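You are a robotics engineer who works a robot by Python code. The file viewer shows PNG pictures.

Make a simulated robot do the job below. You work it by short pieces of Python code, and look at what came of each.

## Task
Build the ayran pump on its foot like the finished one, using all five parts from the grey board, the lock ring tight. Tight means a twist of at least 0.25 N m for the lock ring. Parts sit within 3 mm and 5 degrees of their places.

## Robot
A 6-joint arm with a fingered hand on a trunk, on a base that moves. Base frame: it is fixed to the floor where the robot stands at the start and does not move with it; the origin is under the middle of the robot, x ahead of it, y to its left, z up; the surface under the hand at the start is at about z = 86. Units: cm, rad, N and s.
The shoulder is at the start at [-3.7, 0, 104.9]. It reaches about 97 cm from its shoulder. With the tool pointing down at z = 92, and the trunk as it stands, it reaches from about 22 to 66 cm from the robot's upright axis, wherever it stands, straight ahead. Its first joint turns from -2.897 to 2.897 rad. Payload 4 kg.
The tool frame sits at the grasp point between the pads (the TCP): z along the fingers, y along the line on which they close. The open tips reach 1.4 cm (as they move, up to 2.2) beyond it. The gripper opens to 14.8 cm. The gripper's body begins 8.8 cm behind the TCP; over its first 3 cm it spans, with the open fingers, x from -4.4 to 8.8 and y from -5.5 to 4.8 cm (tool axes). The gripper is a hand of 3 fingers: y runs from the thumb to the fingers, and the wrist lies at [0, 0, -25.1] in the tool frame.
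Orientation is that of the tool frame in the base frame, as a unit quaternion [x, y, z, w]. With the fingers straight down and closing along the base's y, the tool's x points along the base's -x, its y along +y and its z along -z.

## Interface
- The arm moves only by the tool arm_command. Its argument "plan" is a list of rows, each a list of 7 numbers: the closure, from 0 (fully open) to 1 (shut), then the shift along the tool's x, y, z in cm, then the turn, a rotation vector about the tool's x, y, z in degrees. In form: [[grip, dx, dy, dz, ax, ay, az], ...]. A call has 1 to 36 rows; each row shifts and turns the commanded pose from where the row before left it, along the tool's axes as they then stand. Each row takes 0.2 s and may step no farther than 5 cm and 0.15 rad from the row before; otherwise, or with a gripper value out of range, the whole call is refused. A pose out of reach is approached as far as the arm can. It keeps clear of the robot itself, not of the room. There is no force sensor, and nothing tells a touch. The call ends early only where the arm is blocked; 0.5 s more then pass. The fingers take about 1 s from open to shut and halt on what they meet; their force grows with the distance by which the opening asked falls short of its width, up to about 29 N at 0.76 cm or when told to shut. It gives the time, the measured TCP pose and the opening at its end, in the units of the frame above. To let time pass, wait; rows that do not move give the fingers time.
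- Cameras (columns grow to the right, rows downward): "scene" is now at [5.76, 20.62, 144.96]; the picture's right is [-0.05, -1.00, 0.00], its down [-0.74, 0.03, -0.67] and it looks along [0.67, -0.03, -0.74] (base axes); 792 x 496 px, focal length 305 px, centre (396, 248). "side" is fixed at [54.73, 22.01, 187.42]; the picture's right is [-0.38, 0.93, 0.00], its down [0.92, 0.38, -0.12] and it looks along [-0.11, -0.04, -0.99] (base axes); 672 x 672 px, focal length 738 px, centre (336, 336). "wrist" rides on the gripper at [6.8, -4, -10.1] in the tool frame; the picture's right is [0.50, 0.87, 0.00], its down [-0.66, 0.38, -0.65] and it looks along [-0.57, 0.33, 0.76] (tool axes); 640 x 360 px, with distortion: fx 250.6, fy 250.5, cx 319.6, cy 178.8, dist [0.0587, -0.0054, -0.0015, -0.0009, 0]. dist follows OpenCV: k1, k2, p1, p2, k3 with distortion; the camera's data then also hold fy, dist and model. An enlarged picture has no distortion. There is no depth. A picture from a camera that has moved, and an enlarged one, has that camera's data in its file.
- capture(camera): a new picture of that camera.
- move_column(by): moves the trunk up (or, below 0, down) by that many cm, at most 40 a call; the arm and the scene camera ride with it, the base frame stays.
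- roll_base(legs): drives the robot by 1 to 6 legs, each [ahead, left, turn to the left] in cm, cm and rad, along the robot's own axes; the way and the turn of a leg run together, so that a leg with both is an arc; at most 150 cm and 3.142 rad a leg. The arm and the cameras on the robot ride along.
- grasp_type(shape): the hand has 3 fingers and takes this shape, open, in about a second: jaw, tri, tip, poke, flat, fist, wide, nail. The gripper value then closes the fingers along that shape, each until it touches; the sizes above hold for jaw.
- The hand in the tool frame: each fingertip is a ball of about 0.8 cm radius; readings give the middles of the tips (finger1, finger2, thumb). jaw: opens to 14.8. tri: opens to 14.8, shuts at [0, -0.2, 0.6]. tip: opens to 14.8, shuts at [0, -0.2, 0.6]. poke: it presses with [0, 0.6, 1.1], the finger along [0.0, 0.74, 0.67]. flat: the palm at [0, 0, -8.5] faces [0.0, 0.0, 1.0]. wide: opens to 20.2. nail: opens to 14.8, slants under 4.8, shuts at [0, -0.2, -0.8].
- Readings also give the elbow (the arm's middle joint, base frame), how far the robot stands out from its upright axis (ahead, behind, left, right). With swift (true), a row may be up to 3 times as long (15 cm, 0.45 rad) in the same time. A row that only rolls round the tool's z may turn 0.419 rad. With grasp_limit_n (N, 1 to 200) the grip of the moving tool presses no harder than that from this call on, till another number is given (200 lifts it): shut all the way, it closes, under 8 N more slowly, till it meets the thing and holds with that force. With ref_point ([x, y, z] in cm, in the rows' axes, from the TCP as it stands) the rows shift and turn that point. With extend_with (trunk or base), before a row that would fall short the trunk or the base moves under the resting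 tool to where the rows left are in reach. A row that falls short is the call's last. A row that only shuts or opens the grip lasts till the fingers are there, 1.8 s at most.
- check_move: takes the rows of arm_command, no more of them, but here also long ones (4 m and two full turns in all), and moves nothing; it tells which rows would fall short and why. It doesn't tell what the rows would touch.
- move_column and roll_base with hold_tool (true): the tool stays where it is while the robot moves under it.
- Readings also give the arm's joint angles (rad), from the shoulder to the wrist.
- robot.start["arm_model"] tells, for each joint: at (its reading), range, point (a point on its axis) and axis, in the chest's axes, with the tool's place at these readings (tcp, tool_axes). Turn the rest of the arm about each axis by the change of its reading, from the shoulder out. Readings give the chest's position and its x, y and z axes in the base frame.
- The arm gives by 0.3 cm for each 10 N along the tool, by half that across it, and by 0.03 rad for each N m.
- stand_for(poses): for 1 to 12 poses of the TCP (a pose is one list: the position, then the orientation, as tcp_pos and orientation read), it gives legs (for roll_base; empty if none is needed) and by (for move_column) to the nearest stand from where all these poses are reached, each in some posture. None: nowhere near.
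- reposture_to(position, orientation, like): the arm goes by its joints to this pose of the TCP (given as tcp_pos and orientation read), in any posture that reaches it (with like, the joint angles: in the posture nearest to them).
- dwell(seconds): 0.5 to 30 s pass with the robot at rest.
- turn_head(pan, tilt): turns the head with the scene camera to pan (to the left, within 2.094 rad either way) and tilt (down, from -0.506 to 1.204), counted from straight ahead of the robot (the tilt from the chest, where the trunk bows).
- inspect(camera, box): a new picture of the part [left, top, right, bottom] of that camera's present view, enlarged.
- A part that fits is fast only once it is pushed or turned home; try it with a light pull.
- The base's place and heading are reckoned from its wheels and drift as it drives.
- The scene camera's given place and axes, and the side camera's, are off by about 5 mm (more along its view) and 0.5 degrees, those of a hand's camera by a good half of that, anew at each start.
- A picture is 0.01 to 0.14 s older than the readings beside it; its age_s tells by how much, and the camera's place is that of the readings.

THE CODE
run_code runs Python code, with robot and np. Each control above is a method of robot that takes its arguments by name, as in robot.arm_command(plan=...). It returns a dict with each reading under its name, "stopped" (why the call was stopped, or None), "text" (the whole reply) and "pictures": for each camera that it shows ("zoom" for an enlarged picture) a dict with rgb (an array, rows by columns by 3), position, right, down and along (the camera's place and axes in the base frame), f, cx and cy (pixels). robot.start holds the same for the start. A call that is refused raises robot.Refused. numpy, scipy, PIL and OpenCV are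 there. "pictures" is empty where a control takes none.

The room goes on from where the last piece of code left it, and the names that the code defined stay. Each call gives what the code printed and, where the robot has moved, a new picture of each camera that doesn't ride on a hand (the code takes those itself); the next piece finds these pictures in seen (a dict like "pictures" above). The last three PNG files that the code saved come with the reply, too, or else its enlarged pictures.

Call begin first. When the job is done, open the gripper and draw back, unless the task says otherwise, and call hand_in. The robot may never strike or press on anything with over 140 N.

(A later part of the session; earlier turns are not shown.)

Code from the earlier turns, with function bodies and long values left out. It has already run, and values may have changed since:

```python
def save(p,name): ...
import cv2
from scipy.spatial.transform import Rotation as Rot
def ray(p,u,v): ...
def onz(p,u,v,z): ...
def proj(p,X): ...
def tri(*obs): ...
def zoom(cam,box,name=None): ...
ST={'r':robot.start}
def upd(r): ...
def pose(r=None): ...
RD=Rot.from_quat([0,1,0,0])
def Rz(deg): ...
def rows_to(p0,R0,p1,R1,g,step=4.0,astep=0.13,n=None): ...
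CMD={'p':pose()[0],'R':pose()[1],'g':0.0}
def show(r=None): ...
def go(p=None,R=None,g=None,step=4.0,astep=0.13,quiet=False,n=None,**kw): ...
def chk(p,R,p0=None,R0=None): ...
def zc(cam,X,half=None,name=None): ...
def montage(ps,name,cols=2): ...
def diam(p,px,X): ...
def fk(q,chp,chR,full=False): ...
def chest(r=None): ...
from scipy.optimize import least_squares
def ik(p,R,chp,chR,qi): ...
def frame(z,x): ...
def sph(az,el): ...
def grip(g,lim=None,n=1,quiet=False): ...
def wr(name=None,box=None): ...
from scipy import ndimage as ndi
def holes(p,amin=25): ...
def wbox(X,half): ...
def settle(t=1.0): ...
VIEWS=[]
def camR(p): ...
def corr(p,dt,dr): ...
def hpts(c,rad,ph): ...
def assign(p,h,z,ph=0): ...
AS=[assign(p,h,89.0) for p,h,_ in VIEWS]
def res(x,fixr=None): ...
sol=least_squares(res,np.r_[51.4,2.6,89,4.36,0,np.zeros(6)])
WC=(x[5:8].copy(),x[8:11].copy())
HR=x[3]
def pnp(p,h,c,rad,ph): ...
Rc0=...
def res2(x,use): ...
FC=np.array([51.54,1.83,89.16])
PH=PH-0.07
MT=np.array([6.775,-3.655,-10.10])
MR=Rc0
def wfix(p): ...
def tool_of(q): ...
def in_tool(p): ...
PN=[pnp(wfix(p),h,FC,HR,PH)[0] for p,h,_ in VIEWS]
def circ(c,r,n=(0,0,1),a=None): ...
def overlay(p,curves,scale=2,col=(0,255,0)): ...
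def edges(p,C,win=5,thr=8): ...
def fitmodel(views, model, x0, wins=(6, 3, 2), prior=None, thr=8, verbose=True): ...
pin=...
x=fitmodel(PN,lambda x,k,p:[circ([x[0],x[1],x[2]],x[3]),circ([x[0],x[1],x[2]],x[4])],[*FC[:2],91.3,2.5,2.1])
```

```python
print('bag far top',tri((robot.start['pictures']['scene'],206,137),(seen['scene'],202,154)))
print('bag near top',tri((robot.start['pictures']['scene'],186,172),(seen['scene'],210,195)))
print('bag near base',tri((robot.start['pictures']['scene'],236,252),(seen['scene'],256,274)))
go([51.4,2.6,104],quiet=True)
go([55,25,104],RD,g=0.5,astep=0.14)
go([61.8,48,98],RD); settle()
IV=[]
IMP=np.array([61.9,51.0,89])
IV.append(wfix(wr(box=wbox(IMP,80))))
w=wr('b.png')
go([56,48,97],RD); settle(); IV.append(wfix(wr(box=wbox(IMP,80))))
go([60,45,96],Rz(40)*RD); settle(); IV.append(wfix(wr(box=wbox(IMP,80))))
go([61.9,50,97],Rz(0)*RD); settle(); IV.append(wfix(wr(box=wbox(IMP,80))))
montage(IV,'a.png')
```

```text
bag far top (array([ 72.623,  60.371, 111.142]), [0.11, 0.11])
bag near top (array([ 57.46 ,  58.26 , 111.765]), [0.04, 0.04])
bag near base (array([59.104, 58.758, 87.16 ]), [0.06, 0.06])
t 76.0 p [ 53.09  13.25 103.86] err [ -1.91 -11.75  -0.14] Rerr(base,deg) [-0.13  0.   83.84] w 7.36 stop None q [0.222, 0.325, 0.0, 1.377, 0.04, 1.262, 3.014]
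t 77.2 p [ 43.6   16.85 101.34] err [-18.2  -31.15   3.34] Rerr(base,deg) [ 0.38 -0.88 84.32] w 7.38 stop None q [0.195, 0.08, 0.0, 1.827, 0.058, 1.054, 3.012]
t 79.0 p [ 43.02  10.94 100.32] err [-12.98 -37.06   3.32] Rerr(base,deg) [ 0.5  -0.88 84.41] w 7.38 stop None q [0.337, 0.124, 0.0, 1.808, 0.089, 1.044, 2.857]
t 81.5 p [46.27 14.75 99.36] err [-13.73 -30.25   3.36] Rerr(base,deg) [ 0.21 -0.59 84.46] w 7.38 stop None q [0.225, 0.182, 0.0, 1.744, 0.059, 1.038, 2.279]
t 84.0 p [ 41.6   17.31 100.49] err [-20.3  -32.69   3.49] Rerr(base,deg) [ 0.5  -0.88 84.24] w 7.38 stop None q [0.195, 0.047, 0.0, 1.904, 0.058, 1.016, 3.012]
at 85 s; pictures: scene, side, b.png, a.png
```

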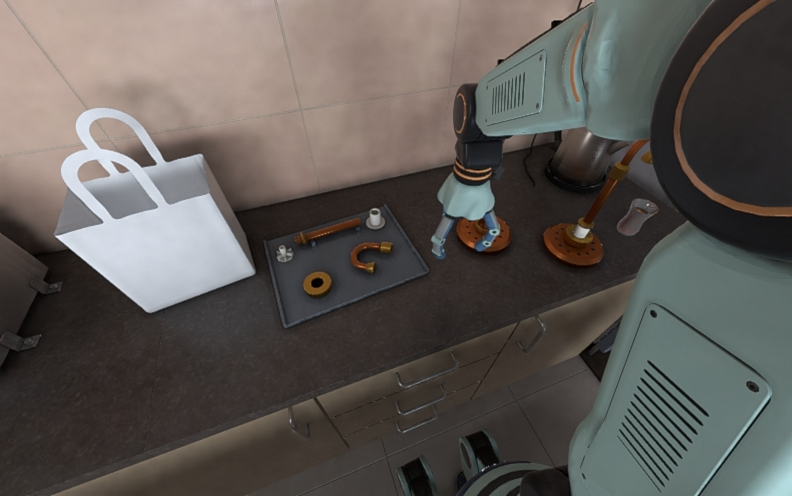

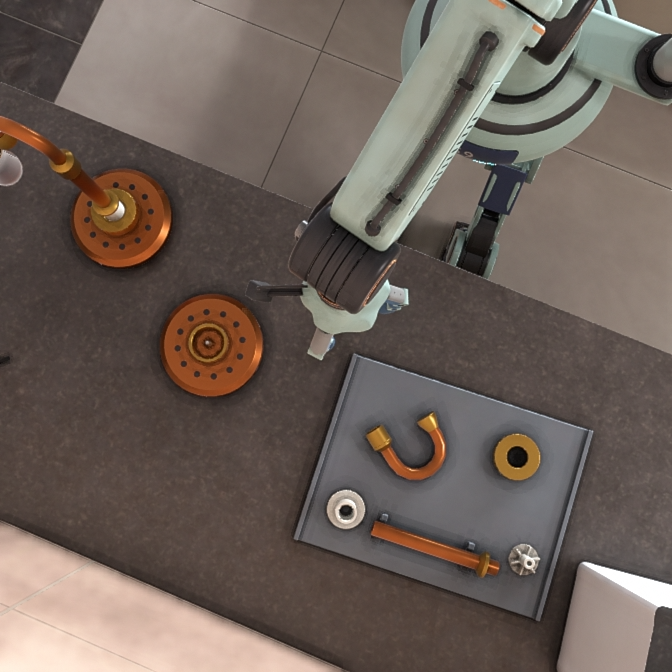

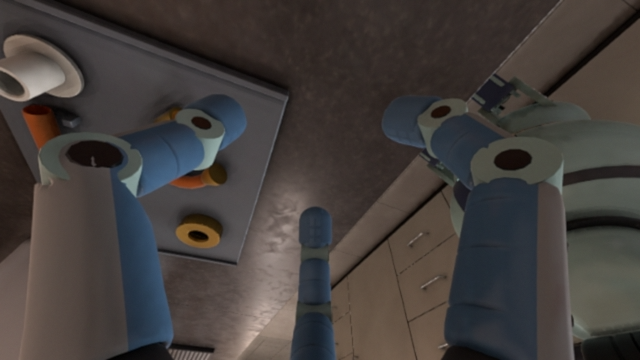

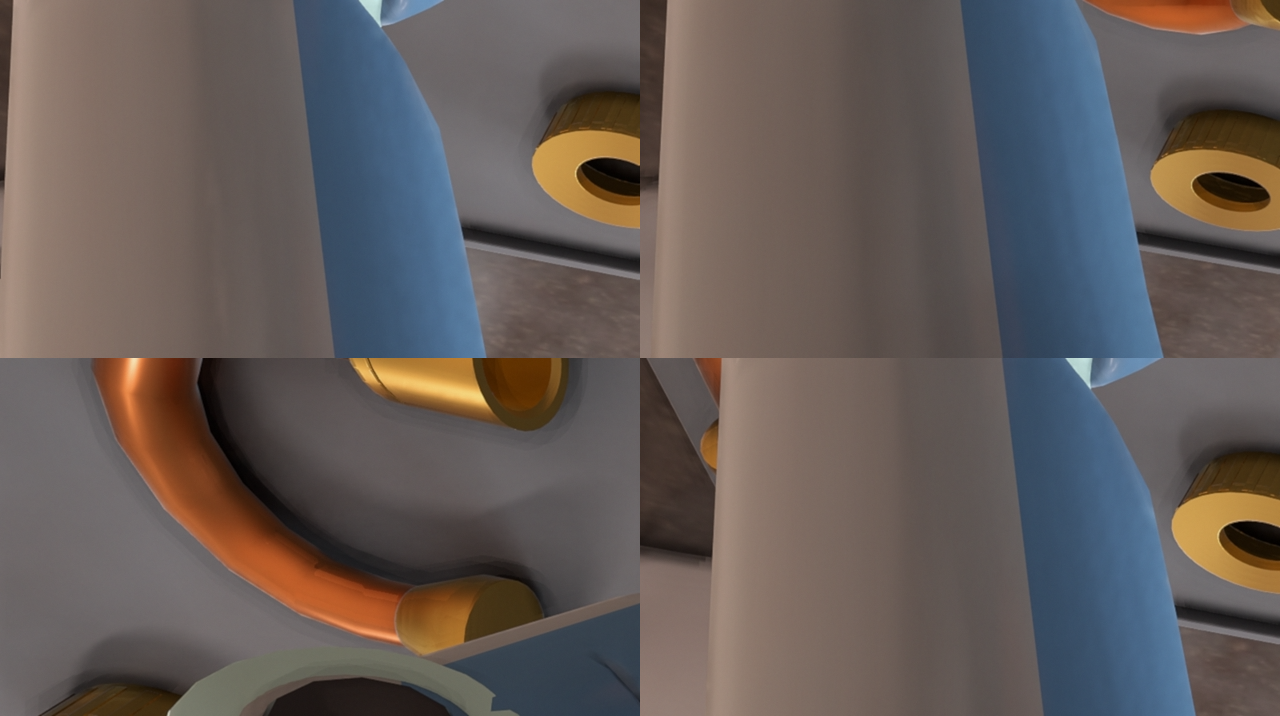

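```python
def go(p=None,R=None,g=None,step=4.0,astep=0.13,quiet=False,n=None,tol=1.0,check=True,**kw):
    p=CMD['p'] if p is None else np.array(p,float)
    R=CMD['R'] if R is None else R
    g=CMD['g'] if g is None else g
    rows=rows_to(CMD['p'],CMD['R'],p,R,g,step,astep,n)
    for i in range(0,len(rows),36):
        if check:
            t=robot.check_move(plan=rows[i:i+36])['text']
            if not t.startswith('every row is in reach'):
                if i>0: CMD['p'],CMD['R']=pose()
                raise RuntimeError('check: '+t)
        r=upd(robot.arm_command(plan=rows[i:i+36],**kw))
        if r['stopped']:
            CMD['p'],CMD['R']=pose(r); CMD['g']=g; raise RuntimeError('STOPPED '+r['text'])
    CMD.update(p=p,R=R,g=g)
    pp,RR=pose(r)
    if np.linalg.norm(pp-p)>tol or (RR*R.inv()).magnitude()>0.06:
        show(r); CMD['p'],CMD['R']=pp,RR; raise RuntimeError('far off '+r['text'])
    if not quiet: show(r)
    return r
CMD['p'],CMD['R']=pose()
go([48,22,104],Rz(-180)*RD)
go([52,30,104],Rz(-90)*RD)
go([55,40,104],RD)
go([61.8,48,98],RD); settle()
IV=[]
IV.append(wfix(wr(box=wbox(IMP,80))))
w=wr('b.png')
go([56,48,97],RD); settle(); IV.append(wfix(wr(box=wbox(IMP,80))))
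go([60,45,96],Rz(40)*RD); settle(); IV.append(wfix(wr(box=wbox(IMP,80))))
go([61.9,50,97],Rz(0)*RD); settle(); IV.append(wfix(wr(box=wbox(IMP,80))))
montage(IV,'a.png')
```

```text
t 88.0 p [ 47.98  21.92 104.  ] err [-0.02 -0.08  0.  ] Rerr(base,deg) [-0.11  0.23  0.34] w 7.38 stop None q [0.054, 0.155, 0.0, 1.634, 0.009, 1.176, 1.503]
t 91.1 p [ 52.01  29.82 103.82] err [ 0.01 -0.18 -0.18] Rerr(base,deg) [-0.    0.16  0.24] w 7.38 stop None q [-0.113, 0.265, 0.0, 1.468, -0.021, 1.23, 0.11]
t 94.0 p [ 54.89  39.88 104.03] err [-0.11 -0.12  0.03] Rerr(base,deg) [-0.23 -0.11  0.23] w 7.38 stop None q [-0.298, 0.407, 0.0, 1.246, -0.059, 1.319, -1.272]
t 95.2 p [61.79 48.08 97.89] err [-0.01  0.08 -0.11] Rerr(base,deg) [-0.23  0.11  0.11] w 7.38 stop None q [-0.386, 0.768, 0.0, 0.775, -0.072, 1.435, -1.187]
t 97.0 p [55.9  48.05 96.94] err [-0.1   0.05 -0.06] Rerr(base,deg) [-0.11 -0.11  0.11] w 7.38 stop None q [-0.421, 0.565, 0.0, 1.189, -0.082, 1.223, -1.134]
t 99.5 p [60.07 44.87 95.73] err [ 0.07 -0.13 -0.27] Rerr(base,deg) [-0.12  0.32 -0.01] w 7.38 stop None q [-0.346, 0.663, 0.0, 1.028, -0.063, 1.286, -1.916]
t 102.0 p [61.86 50.   97.04] err [-0.04  0.    0.04] Rerr(base,deg) [-0.23  0.23 -0.23] w 7.38 stop None q [-0.412, 0.808, 0.0, 0.726, -0.075, 1.443, -1.155]
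at 103 s; pictures: scene, side, b.png, a.png
```

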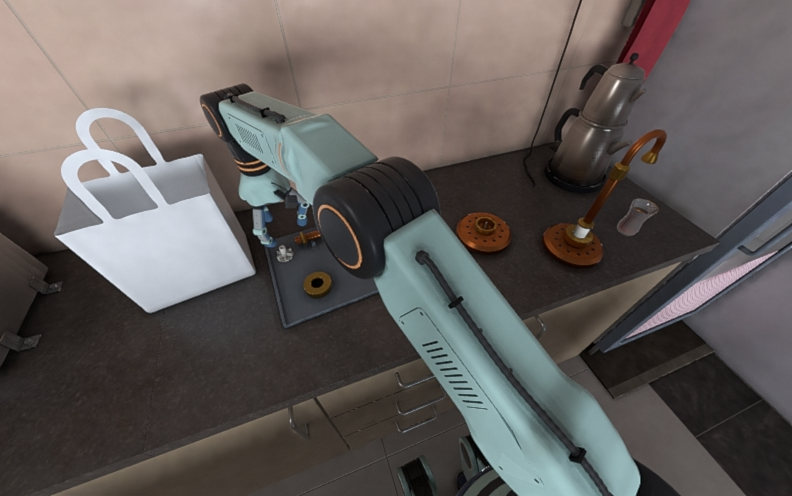

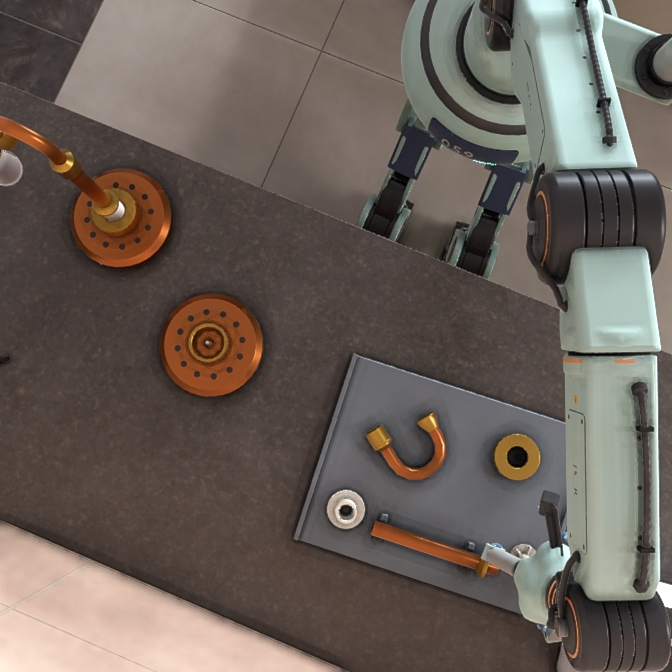

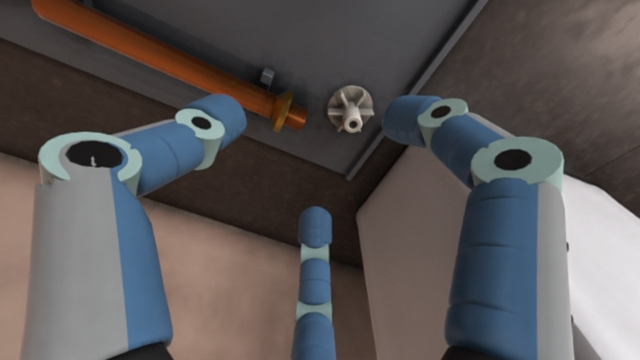

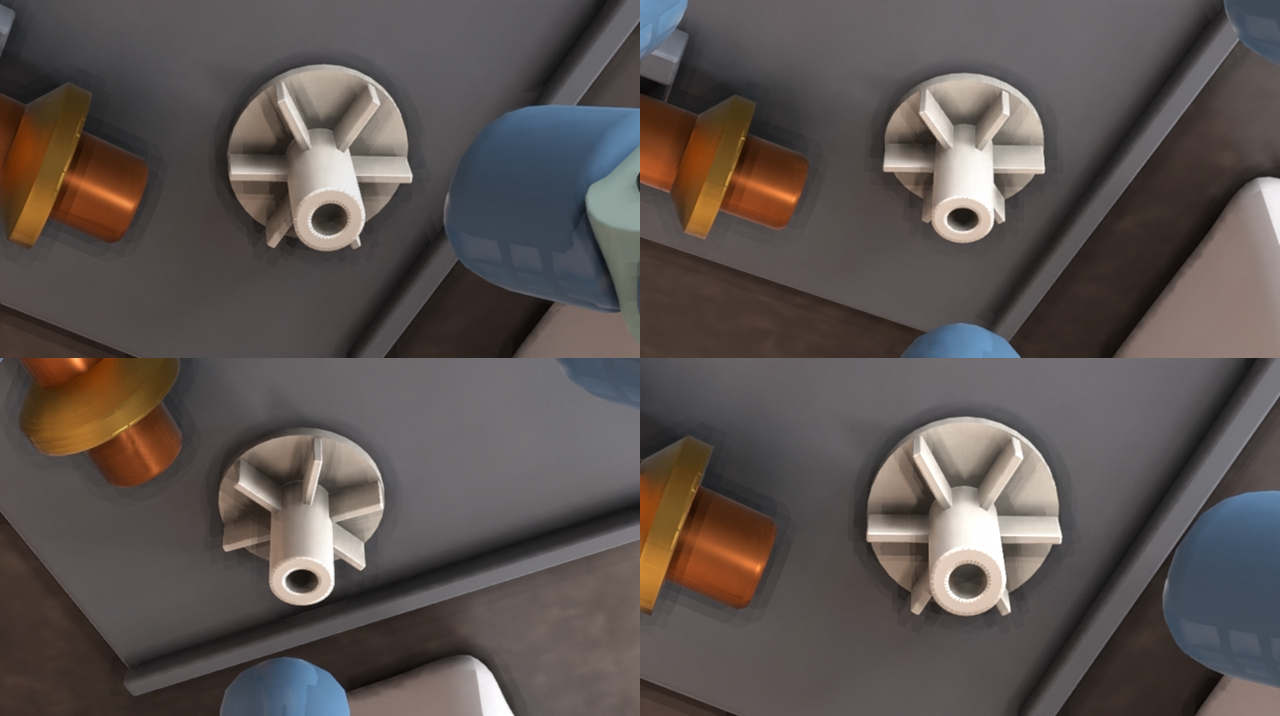

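```python
T,e=tri((IV[0],328,218),(IV[1],963-640,217),(IV[2],301,580-358),(IV[3],967-640,581-358)); print(T,e, diam(IV[3],76,T),diam(IV[3],38,T))
arc=np.arange(100,300,4)
x=fitmodel(IV,lambda x,k,p:[circ(x[:3],x[3]),circ(x[:3],x[4])],[*T,0.7,0.33]); HT=x
x=fitmodel(IV,lambda x,k,p:[circ([x[0],x[1],x[2]],x[3],a=arc)],[T[0],T[1],87.3,1.95],wins=(10,5,3))
montage([overlay(p,[circ(HT[:3],HT[3]),circ(x[:3],x[3]),circ([x[0],x[1],x[2]+1.1],x[3])],scale=1.5) for p in IV],'a.png')
print('riser low end',tri((IV[0],128,200),(IV[1],791-640,190),(IV[2],157,468-358),(IV[3],755-640,563-358)))
print('board corner',tri((IV[1],993-640,345),(IV[2],133,690-358)))
```

```text
[62.025 51.473 90.301] [0.09, 0.1, 0.05, 0.06] 1.375832628194871 0.6879163140974355
fit [61.998 51.402 90.433  0.69   0.345] n 582 med 0.53 inl 0.76
fit [62.02  51.537 87.488  1.948] n 172 med 0.84 inl 0.55
riser low end (array([63.884, 48.044, 89.698]), [0.05, 0.08, 0.07, 0.07])
board corner (array([68.956, 56.535, 86.865]), [0.23, 0.23])
at 103 s; pictures: a.png
```

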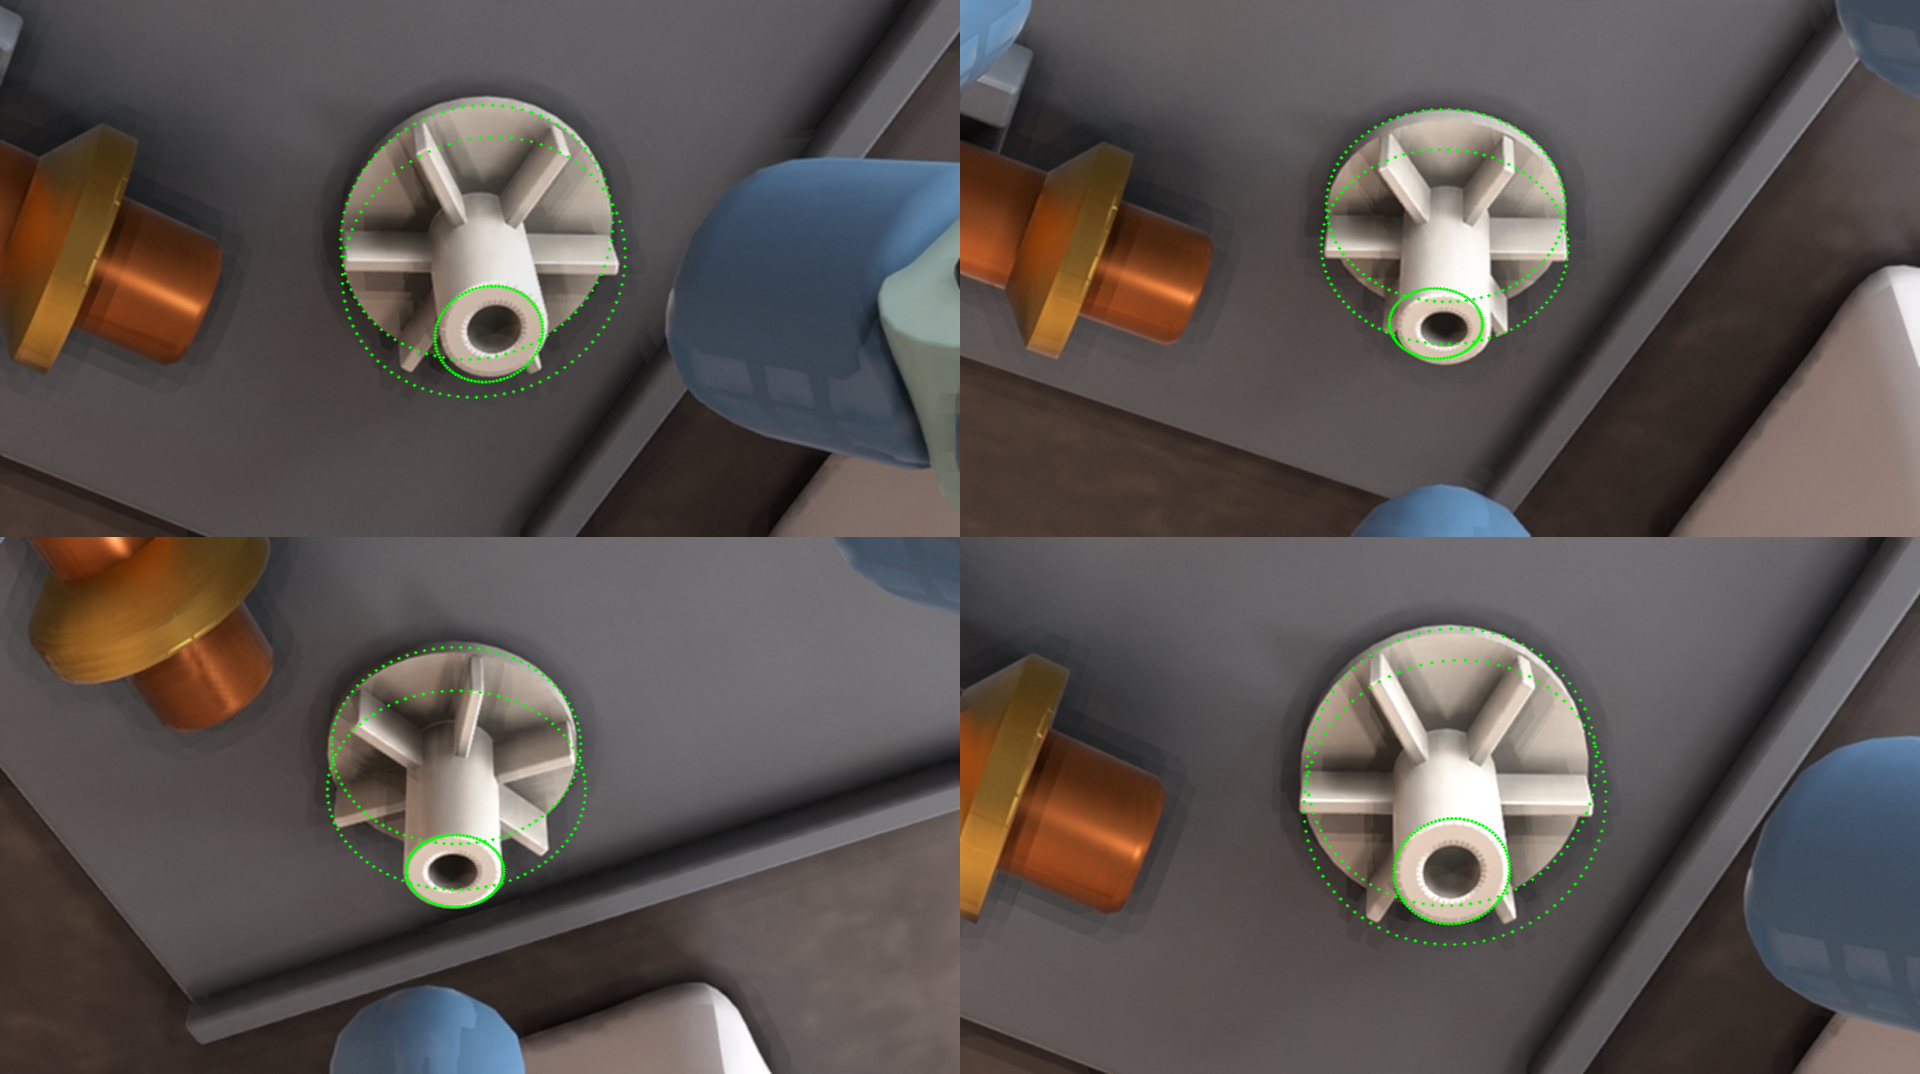

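```python
def fine(p,R=None,it=3,tol=0.09,dw=0.7):
    p=np.array(p,float)
    for i in range(it):
        settle(dw); e=p-pose()[0]
        if np.abs(e).max()<tol: break
        go(CMD['p']+e*0.8,quiet=True,check=False)
    else: settle(dw)
    print('fine',pose()[0],'res',pose()[0]-p)
IMP=np.array([62.0,51.47,90.35])
go([62.0,51.3,93],Rz(-15)*RD,g=0.78); fine([62.0,51.47,92.6])
p=wfix(wr(box=wbox(IMP,110)))
tp,tR=tool_of(p); print(tp)
im=overlay(p,[circ(IMP,.7),circ([IMP[0],IMP[1],87.3],1.9)],1.5)
sc=zoom('scene',[235,205,345,275])
montage([im,sc],'a.png',1); wr('b.png')
```

```text
t 104.1 p [61.97 51.39 92.88] err [-0.03  0.09 -0.12] Rerr(base,deg) [0.26 0.2  0.07] w 3.41 stop None q [-0.424, 0.852, 0.0, 0.759, -0.072, 1.367, -0.883]
fine [61.88 51.39 92.57] res [-0.12 -0.08 -0.03]
[62.079 51.582 92.521]
at 109 s; pictures: scene, side, a.png, b.png
```

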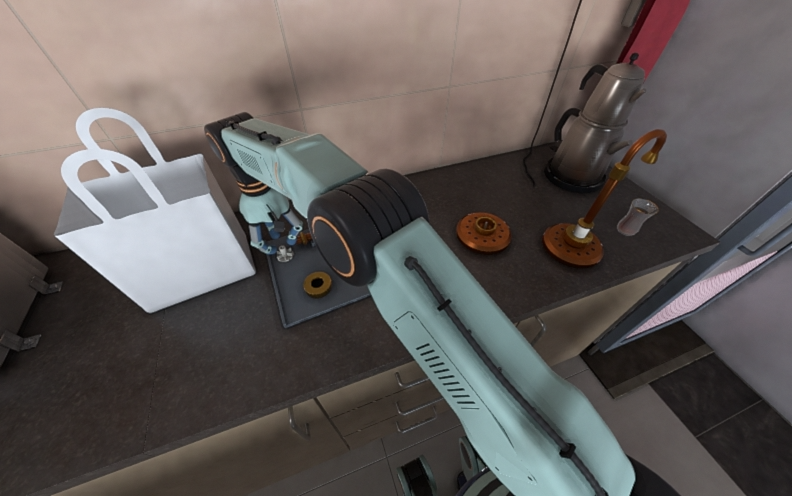

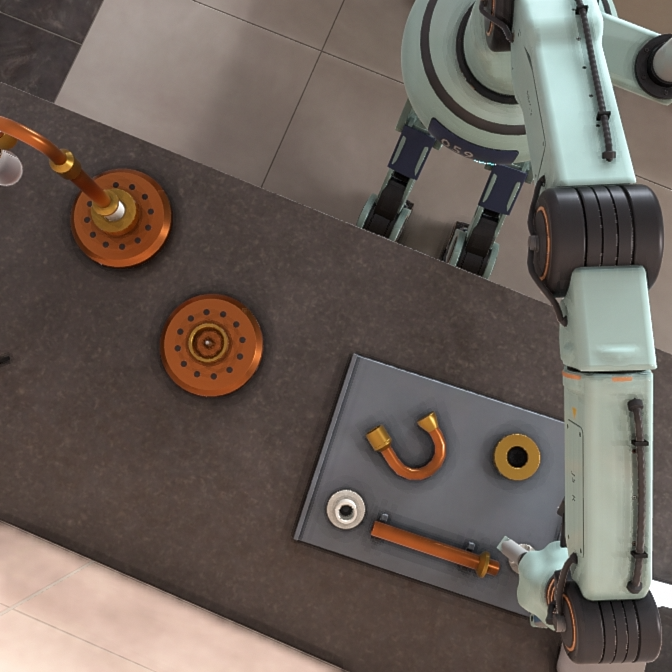

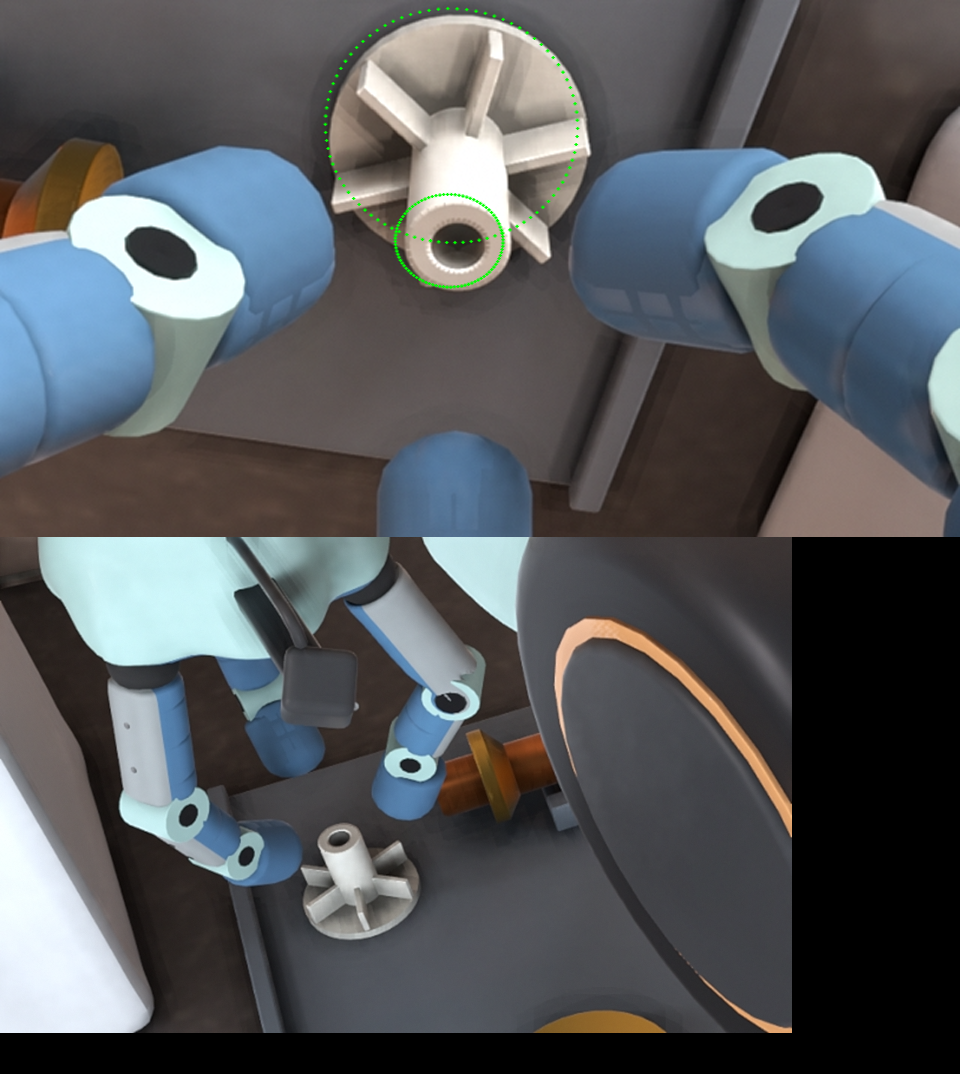

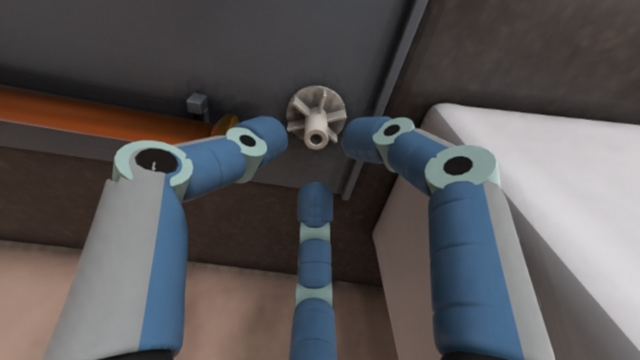

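```python
go(CMD['p']+[0,0,-1.4],g=0.8,step=0.7); go(CMD['p']+[0,0,-0.95],step=0.5); settle(); show()
p1=wfix(wr(box=wbox([62,51.47,89.3],110))); print(tool_of(p1)[0])
s1=zoom('scene',[245,215,335,271])
grip(1.0,lim=8); settle(0.5); show(); print(ST['r']['fingertips'])
p2=wfix(wr(box=wbox([62,51.47,89.3],110)))
s2=zoom('scene',[245,215,335,271])
montage([p1,p2,s1,s2],'a.png')
```

```text
t 109.4 p [62.01 51.43 91.07] err [-0.054 -0.03  -0.01 ] Rerr(base,deg) [0.26 0.2  0.18] w 2.92 stop None q [-0.422, 0.864, 0.0, 0.791, -0.072, 1.323, -0.883]
t 110.3 p [61.95 51.29 90.09] err [-0.114 -0.17  -0.04 ] Rerr(base,deg) [0.26 0.2  0.18] w 2.92 stop None q [-0.421, 0.869, 0.0, 0.805, -0.072, 1.302, -0.885]
t 111.3 p [62.01 51.45 90.11] err [-0.054 -0.01  -0.02 ] Rerr(base,deg) [0.26 0.2  0.18] w 2.92 stop None q [-0.421, 0.873, 0.0, 0.803, -0.072, 1.302, -0.883]
[61.879 51.465 90.017]
g 1.0 w 0.96 [[0.97, 0.59, 0.52], [-1.05, 0.69, 0.56], [0.02, -1.31, 0.62]] None
t 113.2 p [62.01 51.45 90.11] err [-0.054 -0.01  -0.02 ] Rerr(base,deg) [0.26 0.2  0.18] w 0.96 stop None q [-0.421, 0.873, 0.0, 0.803, -0.072, 1.302, -0.883]
[[1.11, 0.49, 0.54], [-1.05, 0.69, 0.56], [0.02, -1.31, 0.62]]
at 113 s; pictures: scene, side, a.png
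```

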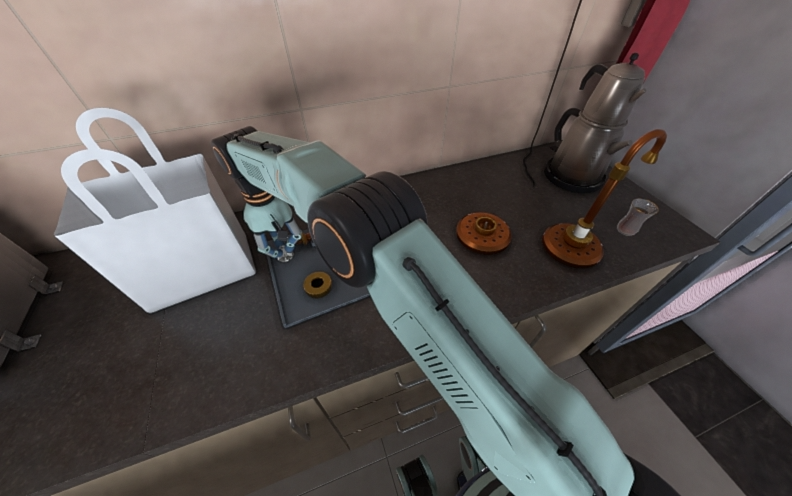

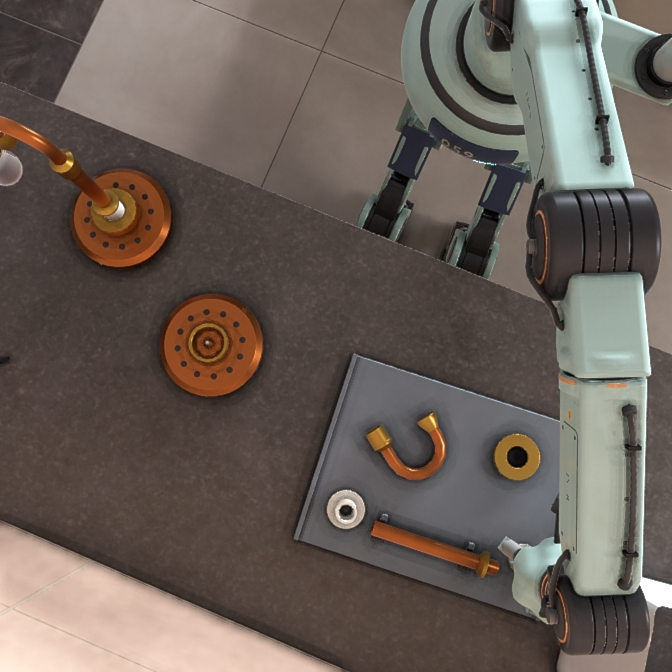

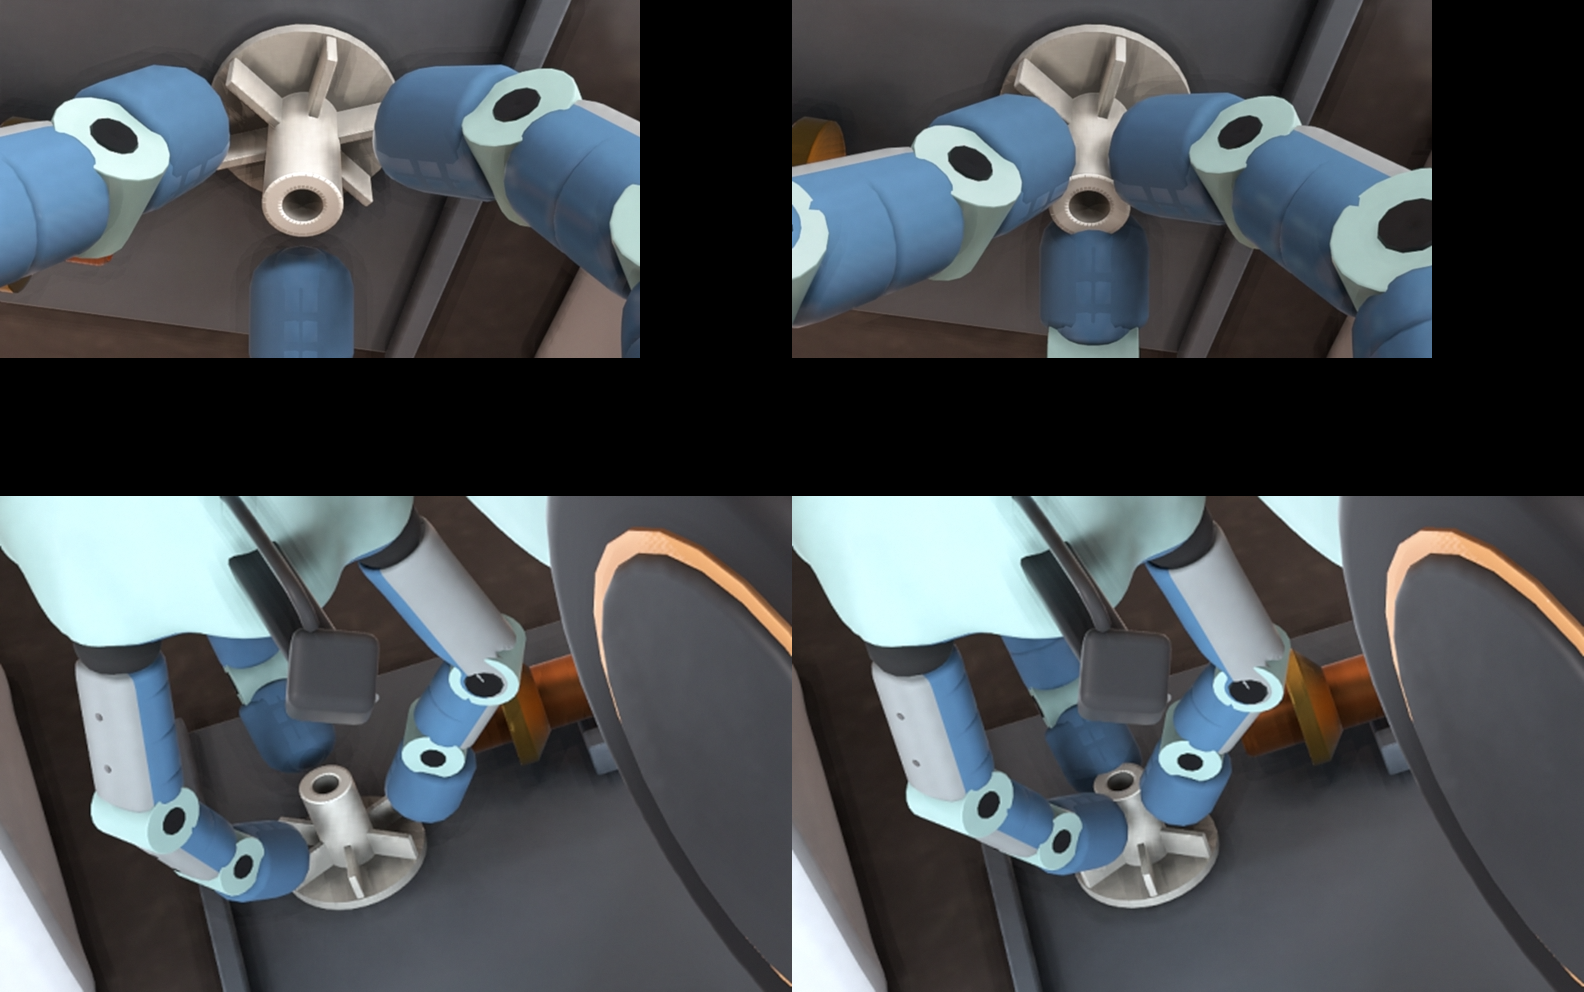

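```python
go(CMD['p']+[0,0,3],step=1); go(CMD['p']+[-1,-2,6],step=2)
go([54,25,100],RD,step=3); go([51.54,1.83,99],step=3); go([51.54,1.83,96.2],step=1.5); settle(); show()
def wtool(X,half):
    p,R=pose(); return wr(box=wbox(p+R.apply(X),half))
pa=wtool([0,0,1.2],70); pb=wr(box=wbox(FC,170))
r=upd(robot.turn_head(pan=-0.7,tilt=0.75))
sc0=robot.capture(camera='scene')['pictures']['scene']
def szoom(X,half,name=None):
    u,v=proj(robot.capture(camera='scene')['pictures']['scene'],X)[0]
    return zoom('scene',[u-half,v-half*496/792,u+half,v+half*496/792],name)
sa=szoom([51.5,1.8,92],50)
montage([pa,pb,sa],'a.png'); print(len(holes(pb)),len(holes(sa)))
```

```text
t 114.2 p [62.   51.29 93.13] err [-0.064 -0.17   0.   ] Rerr(base,deg) [0.36 0.07 0.18] w 0.96 stop None q [-0.424, 0.85, 0.0, 0.756, -0.072, 1.368, -0.887]
t 115.4 p [60.92 49.16 99.01] err [-0.144 -0.3   -0.12 ] Rerr(base,deg) [0.36 0.07 0.18] w 1.01 stop None q [-0.407, 0.747, 0.0, 0.784, -0.068, 1.442, -0.909]
t 117.5 p [ 53.97  24.81 100.16] err [-0.03 -0.19  0.16] Rerr(base,deg) [ 0.23 -0.34  0.23] w 1.01 stop None q [-0.005, 0.335, 0.0, 1.47, 0.003, 1.152, -1.574]
t 119.6 p [51.37  1.76 98.94] err [-0.17 -0.07 -0.06] Rerr(base,deg) [0.11 0.   0.11] w 1.01 stop None q [0.438, 0.426, 0.0, 1.375, 0.082, 1.178, -2.042]
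t 120.5 p [51.54  1.64 96.1 ] err [ 0.   -0.19 -0.1 ] Rerr(base,deg) [0.   0.   0.11] w 1.01 stop None q [0.436, 0.452, 0.0, 1.415, 0.082, 1.11, -2.044]
t 121.5 p [51.54  1.64 96.13] err [ 0.   -0.19 -0.07] Rerr(base,deg) [-0.23 -0.11  0.11] w 1.01 stop None q [0.436, 0.452, 0.0, 1.417, 0.082, 1.11, -2.044]
7 10
at 123 s; pictures: scene, side, a.png
```

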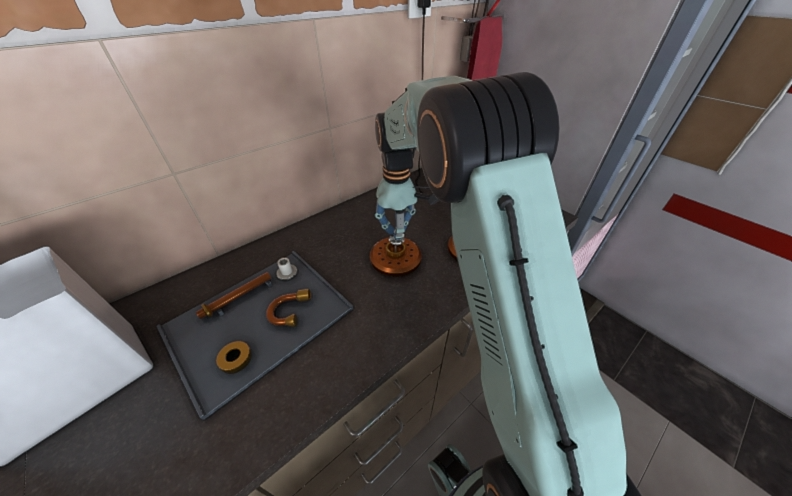

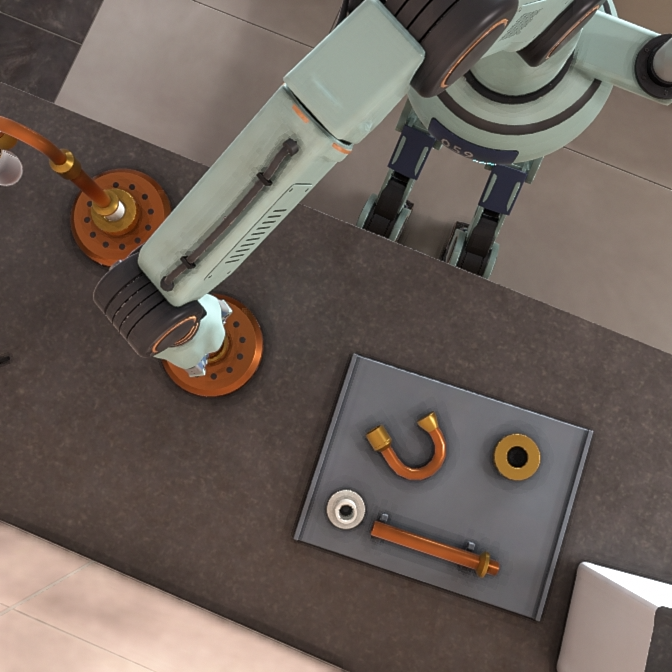

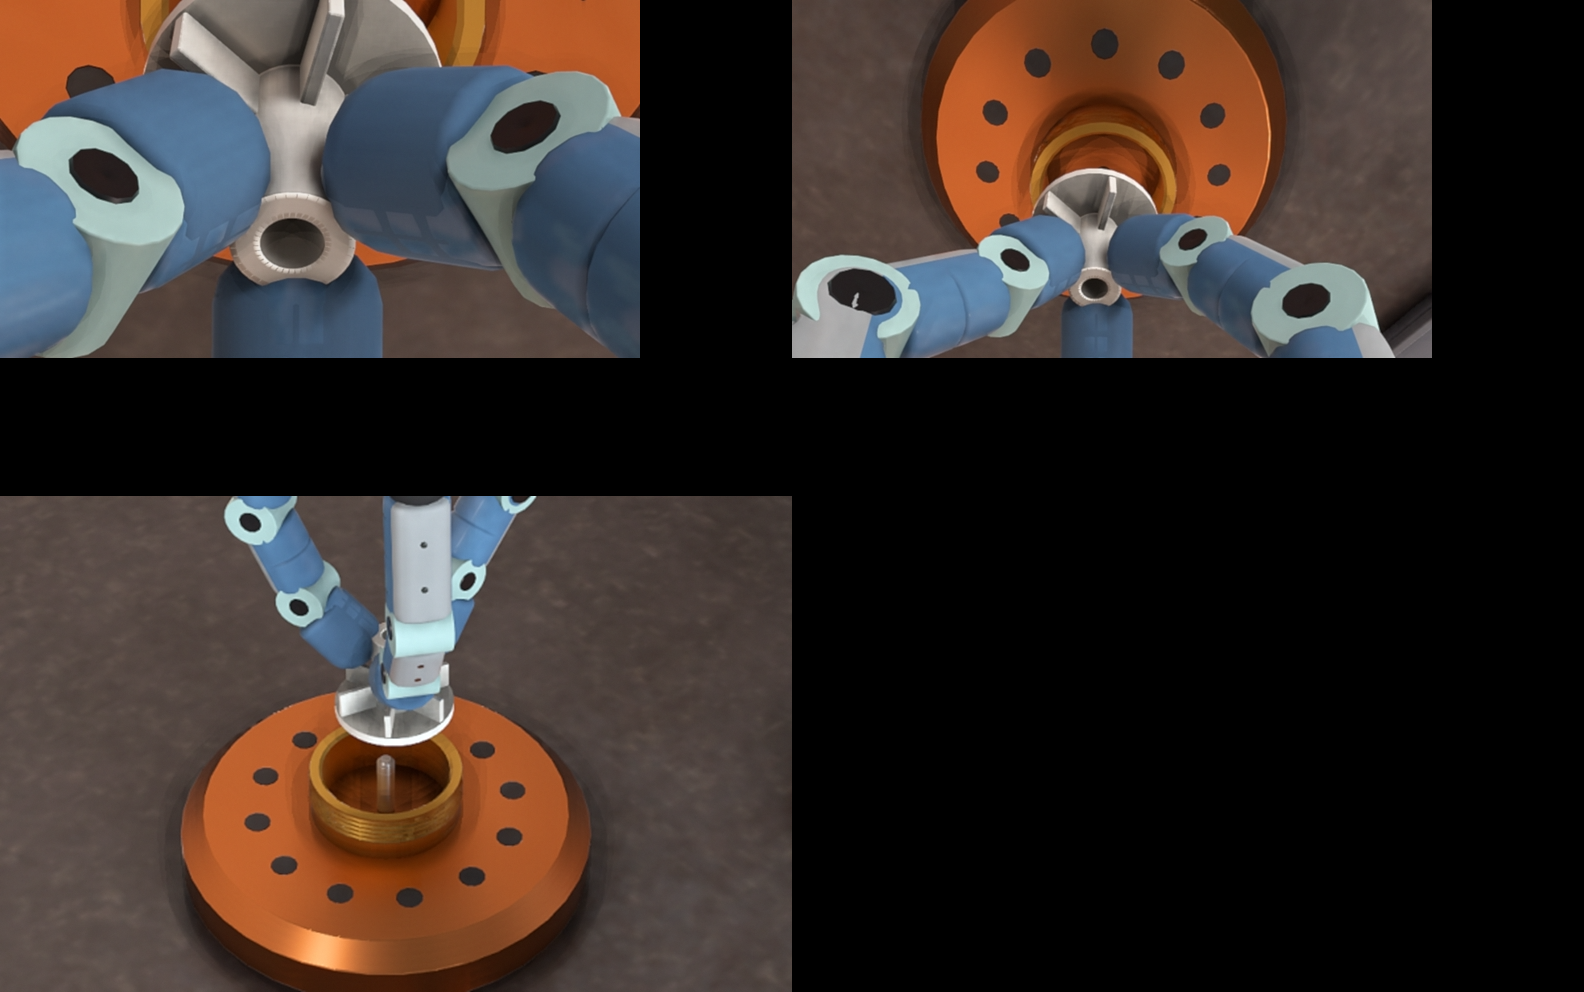

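```python
def pnp2(p,sig_t=0.5,sig_r=0.008,h=None):
    h=holes(p) if h is None else h
    P=hpts(FC,HR,PH); uv=proj(p,P)
    a=assign(p,h,FC[2],PH)
    f=lambda y:np.r_[(proj(corr(p,y[:3],y[3:]),P[a])-h[:,:2]-.5).ravel()/0.12,y[:3]/sig_t,y[3:]/sig_r]
    s=least_squares(f,np.zeros(6)); e=np.sqrt(np.mean(s.fun[:-6]**2))*.12
    if e>0.4: print('PNP err',e,len(h))
    return corr(p,s.x[:3],s.x[3:])
def pw(p): return pnp2(wfix(p),0.12,0.003)
def sub(p,ref):
    q=dict(p)
    for k in('position','right','down','along'): q[k]=ref[k]
    return q
def look(Xs,hs=45,Xw=None,hw=75):
    b=pw(wr(box=wbox(FC,170))); s=pnp2(szoom(Xs,hs))
    a=sub(wr(box=wbox(Xs if Xw is None else Xw,hw)),b)
    return a,b,s
a,b,s=look([51.5,1.8,92],Xw=[51.5,1.8,94.5])
tp,tR=tool_of(b); print(tp,np.degrees((tR*RD.inv()).as_rotvec()))
def impmodel(x,k,p):
    n=np.array([x[3],x[4],1]);n/=np.linalg.norm(n)
    if k==0: return [circ(x[:3]+n*x[6],x[5],n,a=np.arange(140,285,3)),circ(x[:3]+n*x[7],x[8],n)]
    return [circ(x[:3],x[5],n,a=np.arange(60,215,3)),circ(x[:3]+n*x[6],x[5],n,a=np.arange(80,195,3))]
x0=[tp[0],tp[1],93.3,0,0,1.9,0.2,3.1,0.3]
montage([overlay(p,impmodel(np.array(x0),k,p),1.5) for k,p in enumerate([a,s])],'a.png',1)
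```

```text
[51.443  1.614 96.186] [-0.238  0.152  0.187]
at 123 s; pictures: a.png
```

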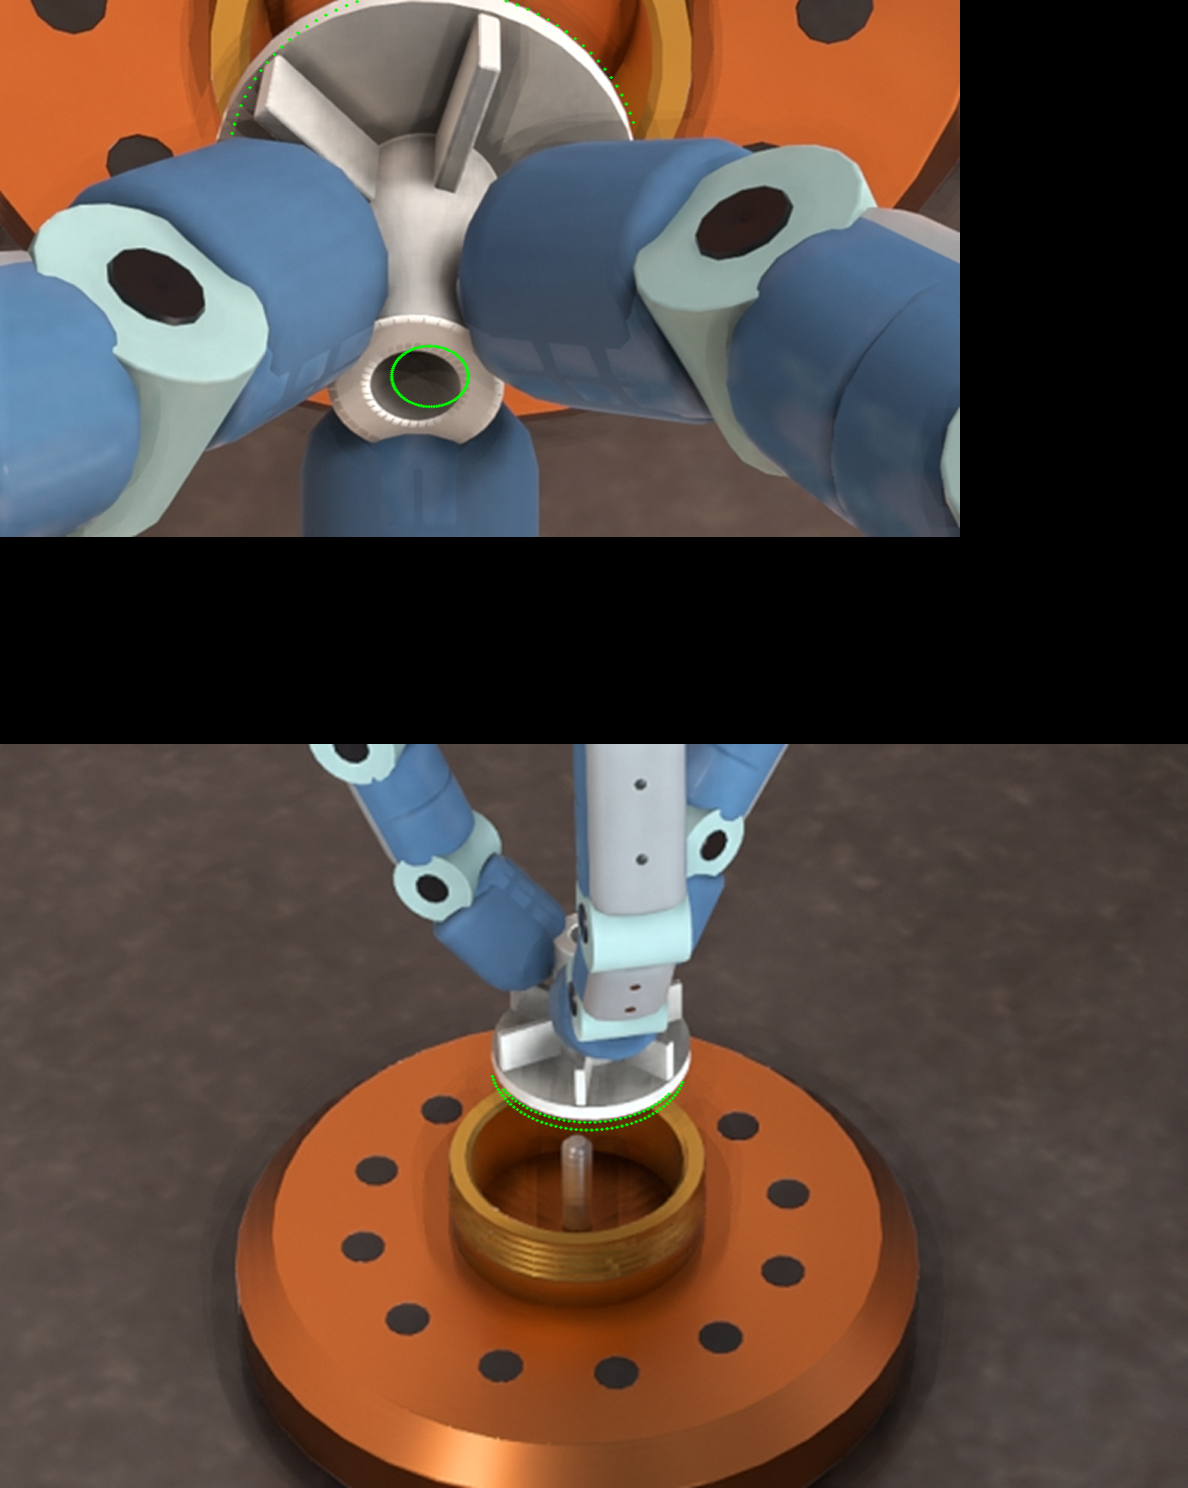

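```python
def edges(p,C,win=5,thr=8):
    feat=None
    if isinstance(C,tuple): C,feat=C
    im=np.asarray(p['rgb']).astype(float)
    if feat is not None: im=feat(im)[...,None]
    uv=proj(p,C); t=np.gradient(uv,axis=0); t/=np.linalg.norm(t,axis=1)[:,None]+1e-9
    nn=np.c_[-t[:,1],t[:,0]]; s=np.arange(-win,win+.01,.25); out=[]   # nn: outward for a circle seen from its normal's side
    for i in range(len(uv)):
        pts=uv[i]+np.outer(s,nn[i])-.5
        if pts.min()<1 or pts[:,0].max()>im.shape[1]-2 or pts[:,1].max()>im.shape[0]-2: continue
        pr=np.stack([np.mean([ndi.map_coordinates(im[...,k],[pts[:,1]+o*t[i,1],pts[:,0]+o*t[i,0]],order=1) for o in(-1,0,1)],0) for k in range(im.shape[2])],1)
        d=ndi.gaussian_filter1d(pr,2.5,axis=0,order=1)*4
        g=np.linalg.norm(d,axis=1) if feat is None else -d[:,0]
        j=np.argmax(g)
        if g[j]<thr or j in(0,len(s)-1): continue
        out.append((i,*(pts[j]+.5),*nn[i]))
    return np.array(out).reshape(-1,5)
def cv_(C): return C[0] if isinstance(C,tuple) else C
def fitmodel(views,model,x0,wins=(6,3,2),prior=None,thr=8,verbose=True):
    x=np.array(x0,float)
    for win in wins:
        E=[[edges(p,C,win,thr) for C in model(x,k,p)] for k,p in enumerate(views)]
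        def f(y):
            o=[]
            for k,p in enumerate(views):
                for C,e in zip(model(y,k,p),E[k]):
                    if len(e): o.append(((proj(p,cv_(C))[e[:,0].astype(int)]-e[:,1:3])*e[:,3:5]).sum(1))
            if prior is not None: o.append(prior(y))
            return np.concatenate(o)
        s=least_squares(f,x,loss='soft_l1' if win==wins[0] else 'cauchy',f_scale=0.6); x=s.x
    if verbose: print('fit',x,'n',[[len(e) for e in ee] for ee in E],'med',np.median(abs(s.fun)).round(2),'inl',(abs(s.fun)<1).mean().round(2))
    return x
def ovl(views,model,x,scale=1.5): return [overlay(p,[cv_(C) for C in model(np.array(x),k,p)],scale) for k,p in enumerate(views)]
WHITE=lambda im: np.clip(255-2*(im[...,0]-im[...,2]),0,255)*0.5+0.3*im[...,2]
DARK=lambda im: 255-im.mean(2)
def impmodel(x,k,p):
    n=np.array([x[3],x[4],1]);n/=np.linalg.norm(n)
    if k==0: return [(circ(x[:3],x[5],n,a=np.arange(142,280,2)),WHITE),(circ(x[:3]+n*x[6],x[7],n),DARK)]
    return [(circ(x[:3],x[5],n,a=np.arange(55,220,3)),WHITE)]
a,b,s=look([51.5,1.8,92],Xw=[51.5,1.8,93.6],hw=85)
x0=[tp[0],tp[1]-.05,93.6,0,0,1.9,2.9,0.33]
x=fitmodel([a,s],impmodel,x0,wins=(9,5,3),prior=lambda y:np.r_[y[3:5]/0.05,(y[6]-3.0)/0.1])
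montage(ovl([a,s],impmodel,x),'a.png',1)
```

```text
fit [51.461  1.53  93.48   0.026  0.003  1.927  2.982  0.352] n [[69, 90], [55]] med 0.02 inl 1.0
at 123 s; pictures: a.png
```

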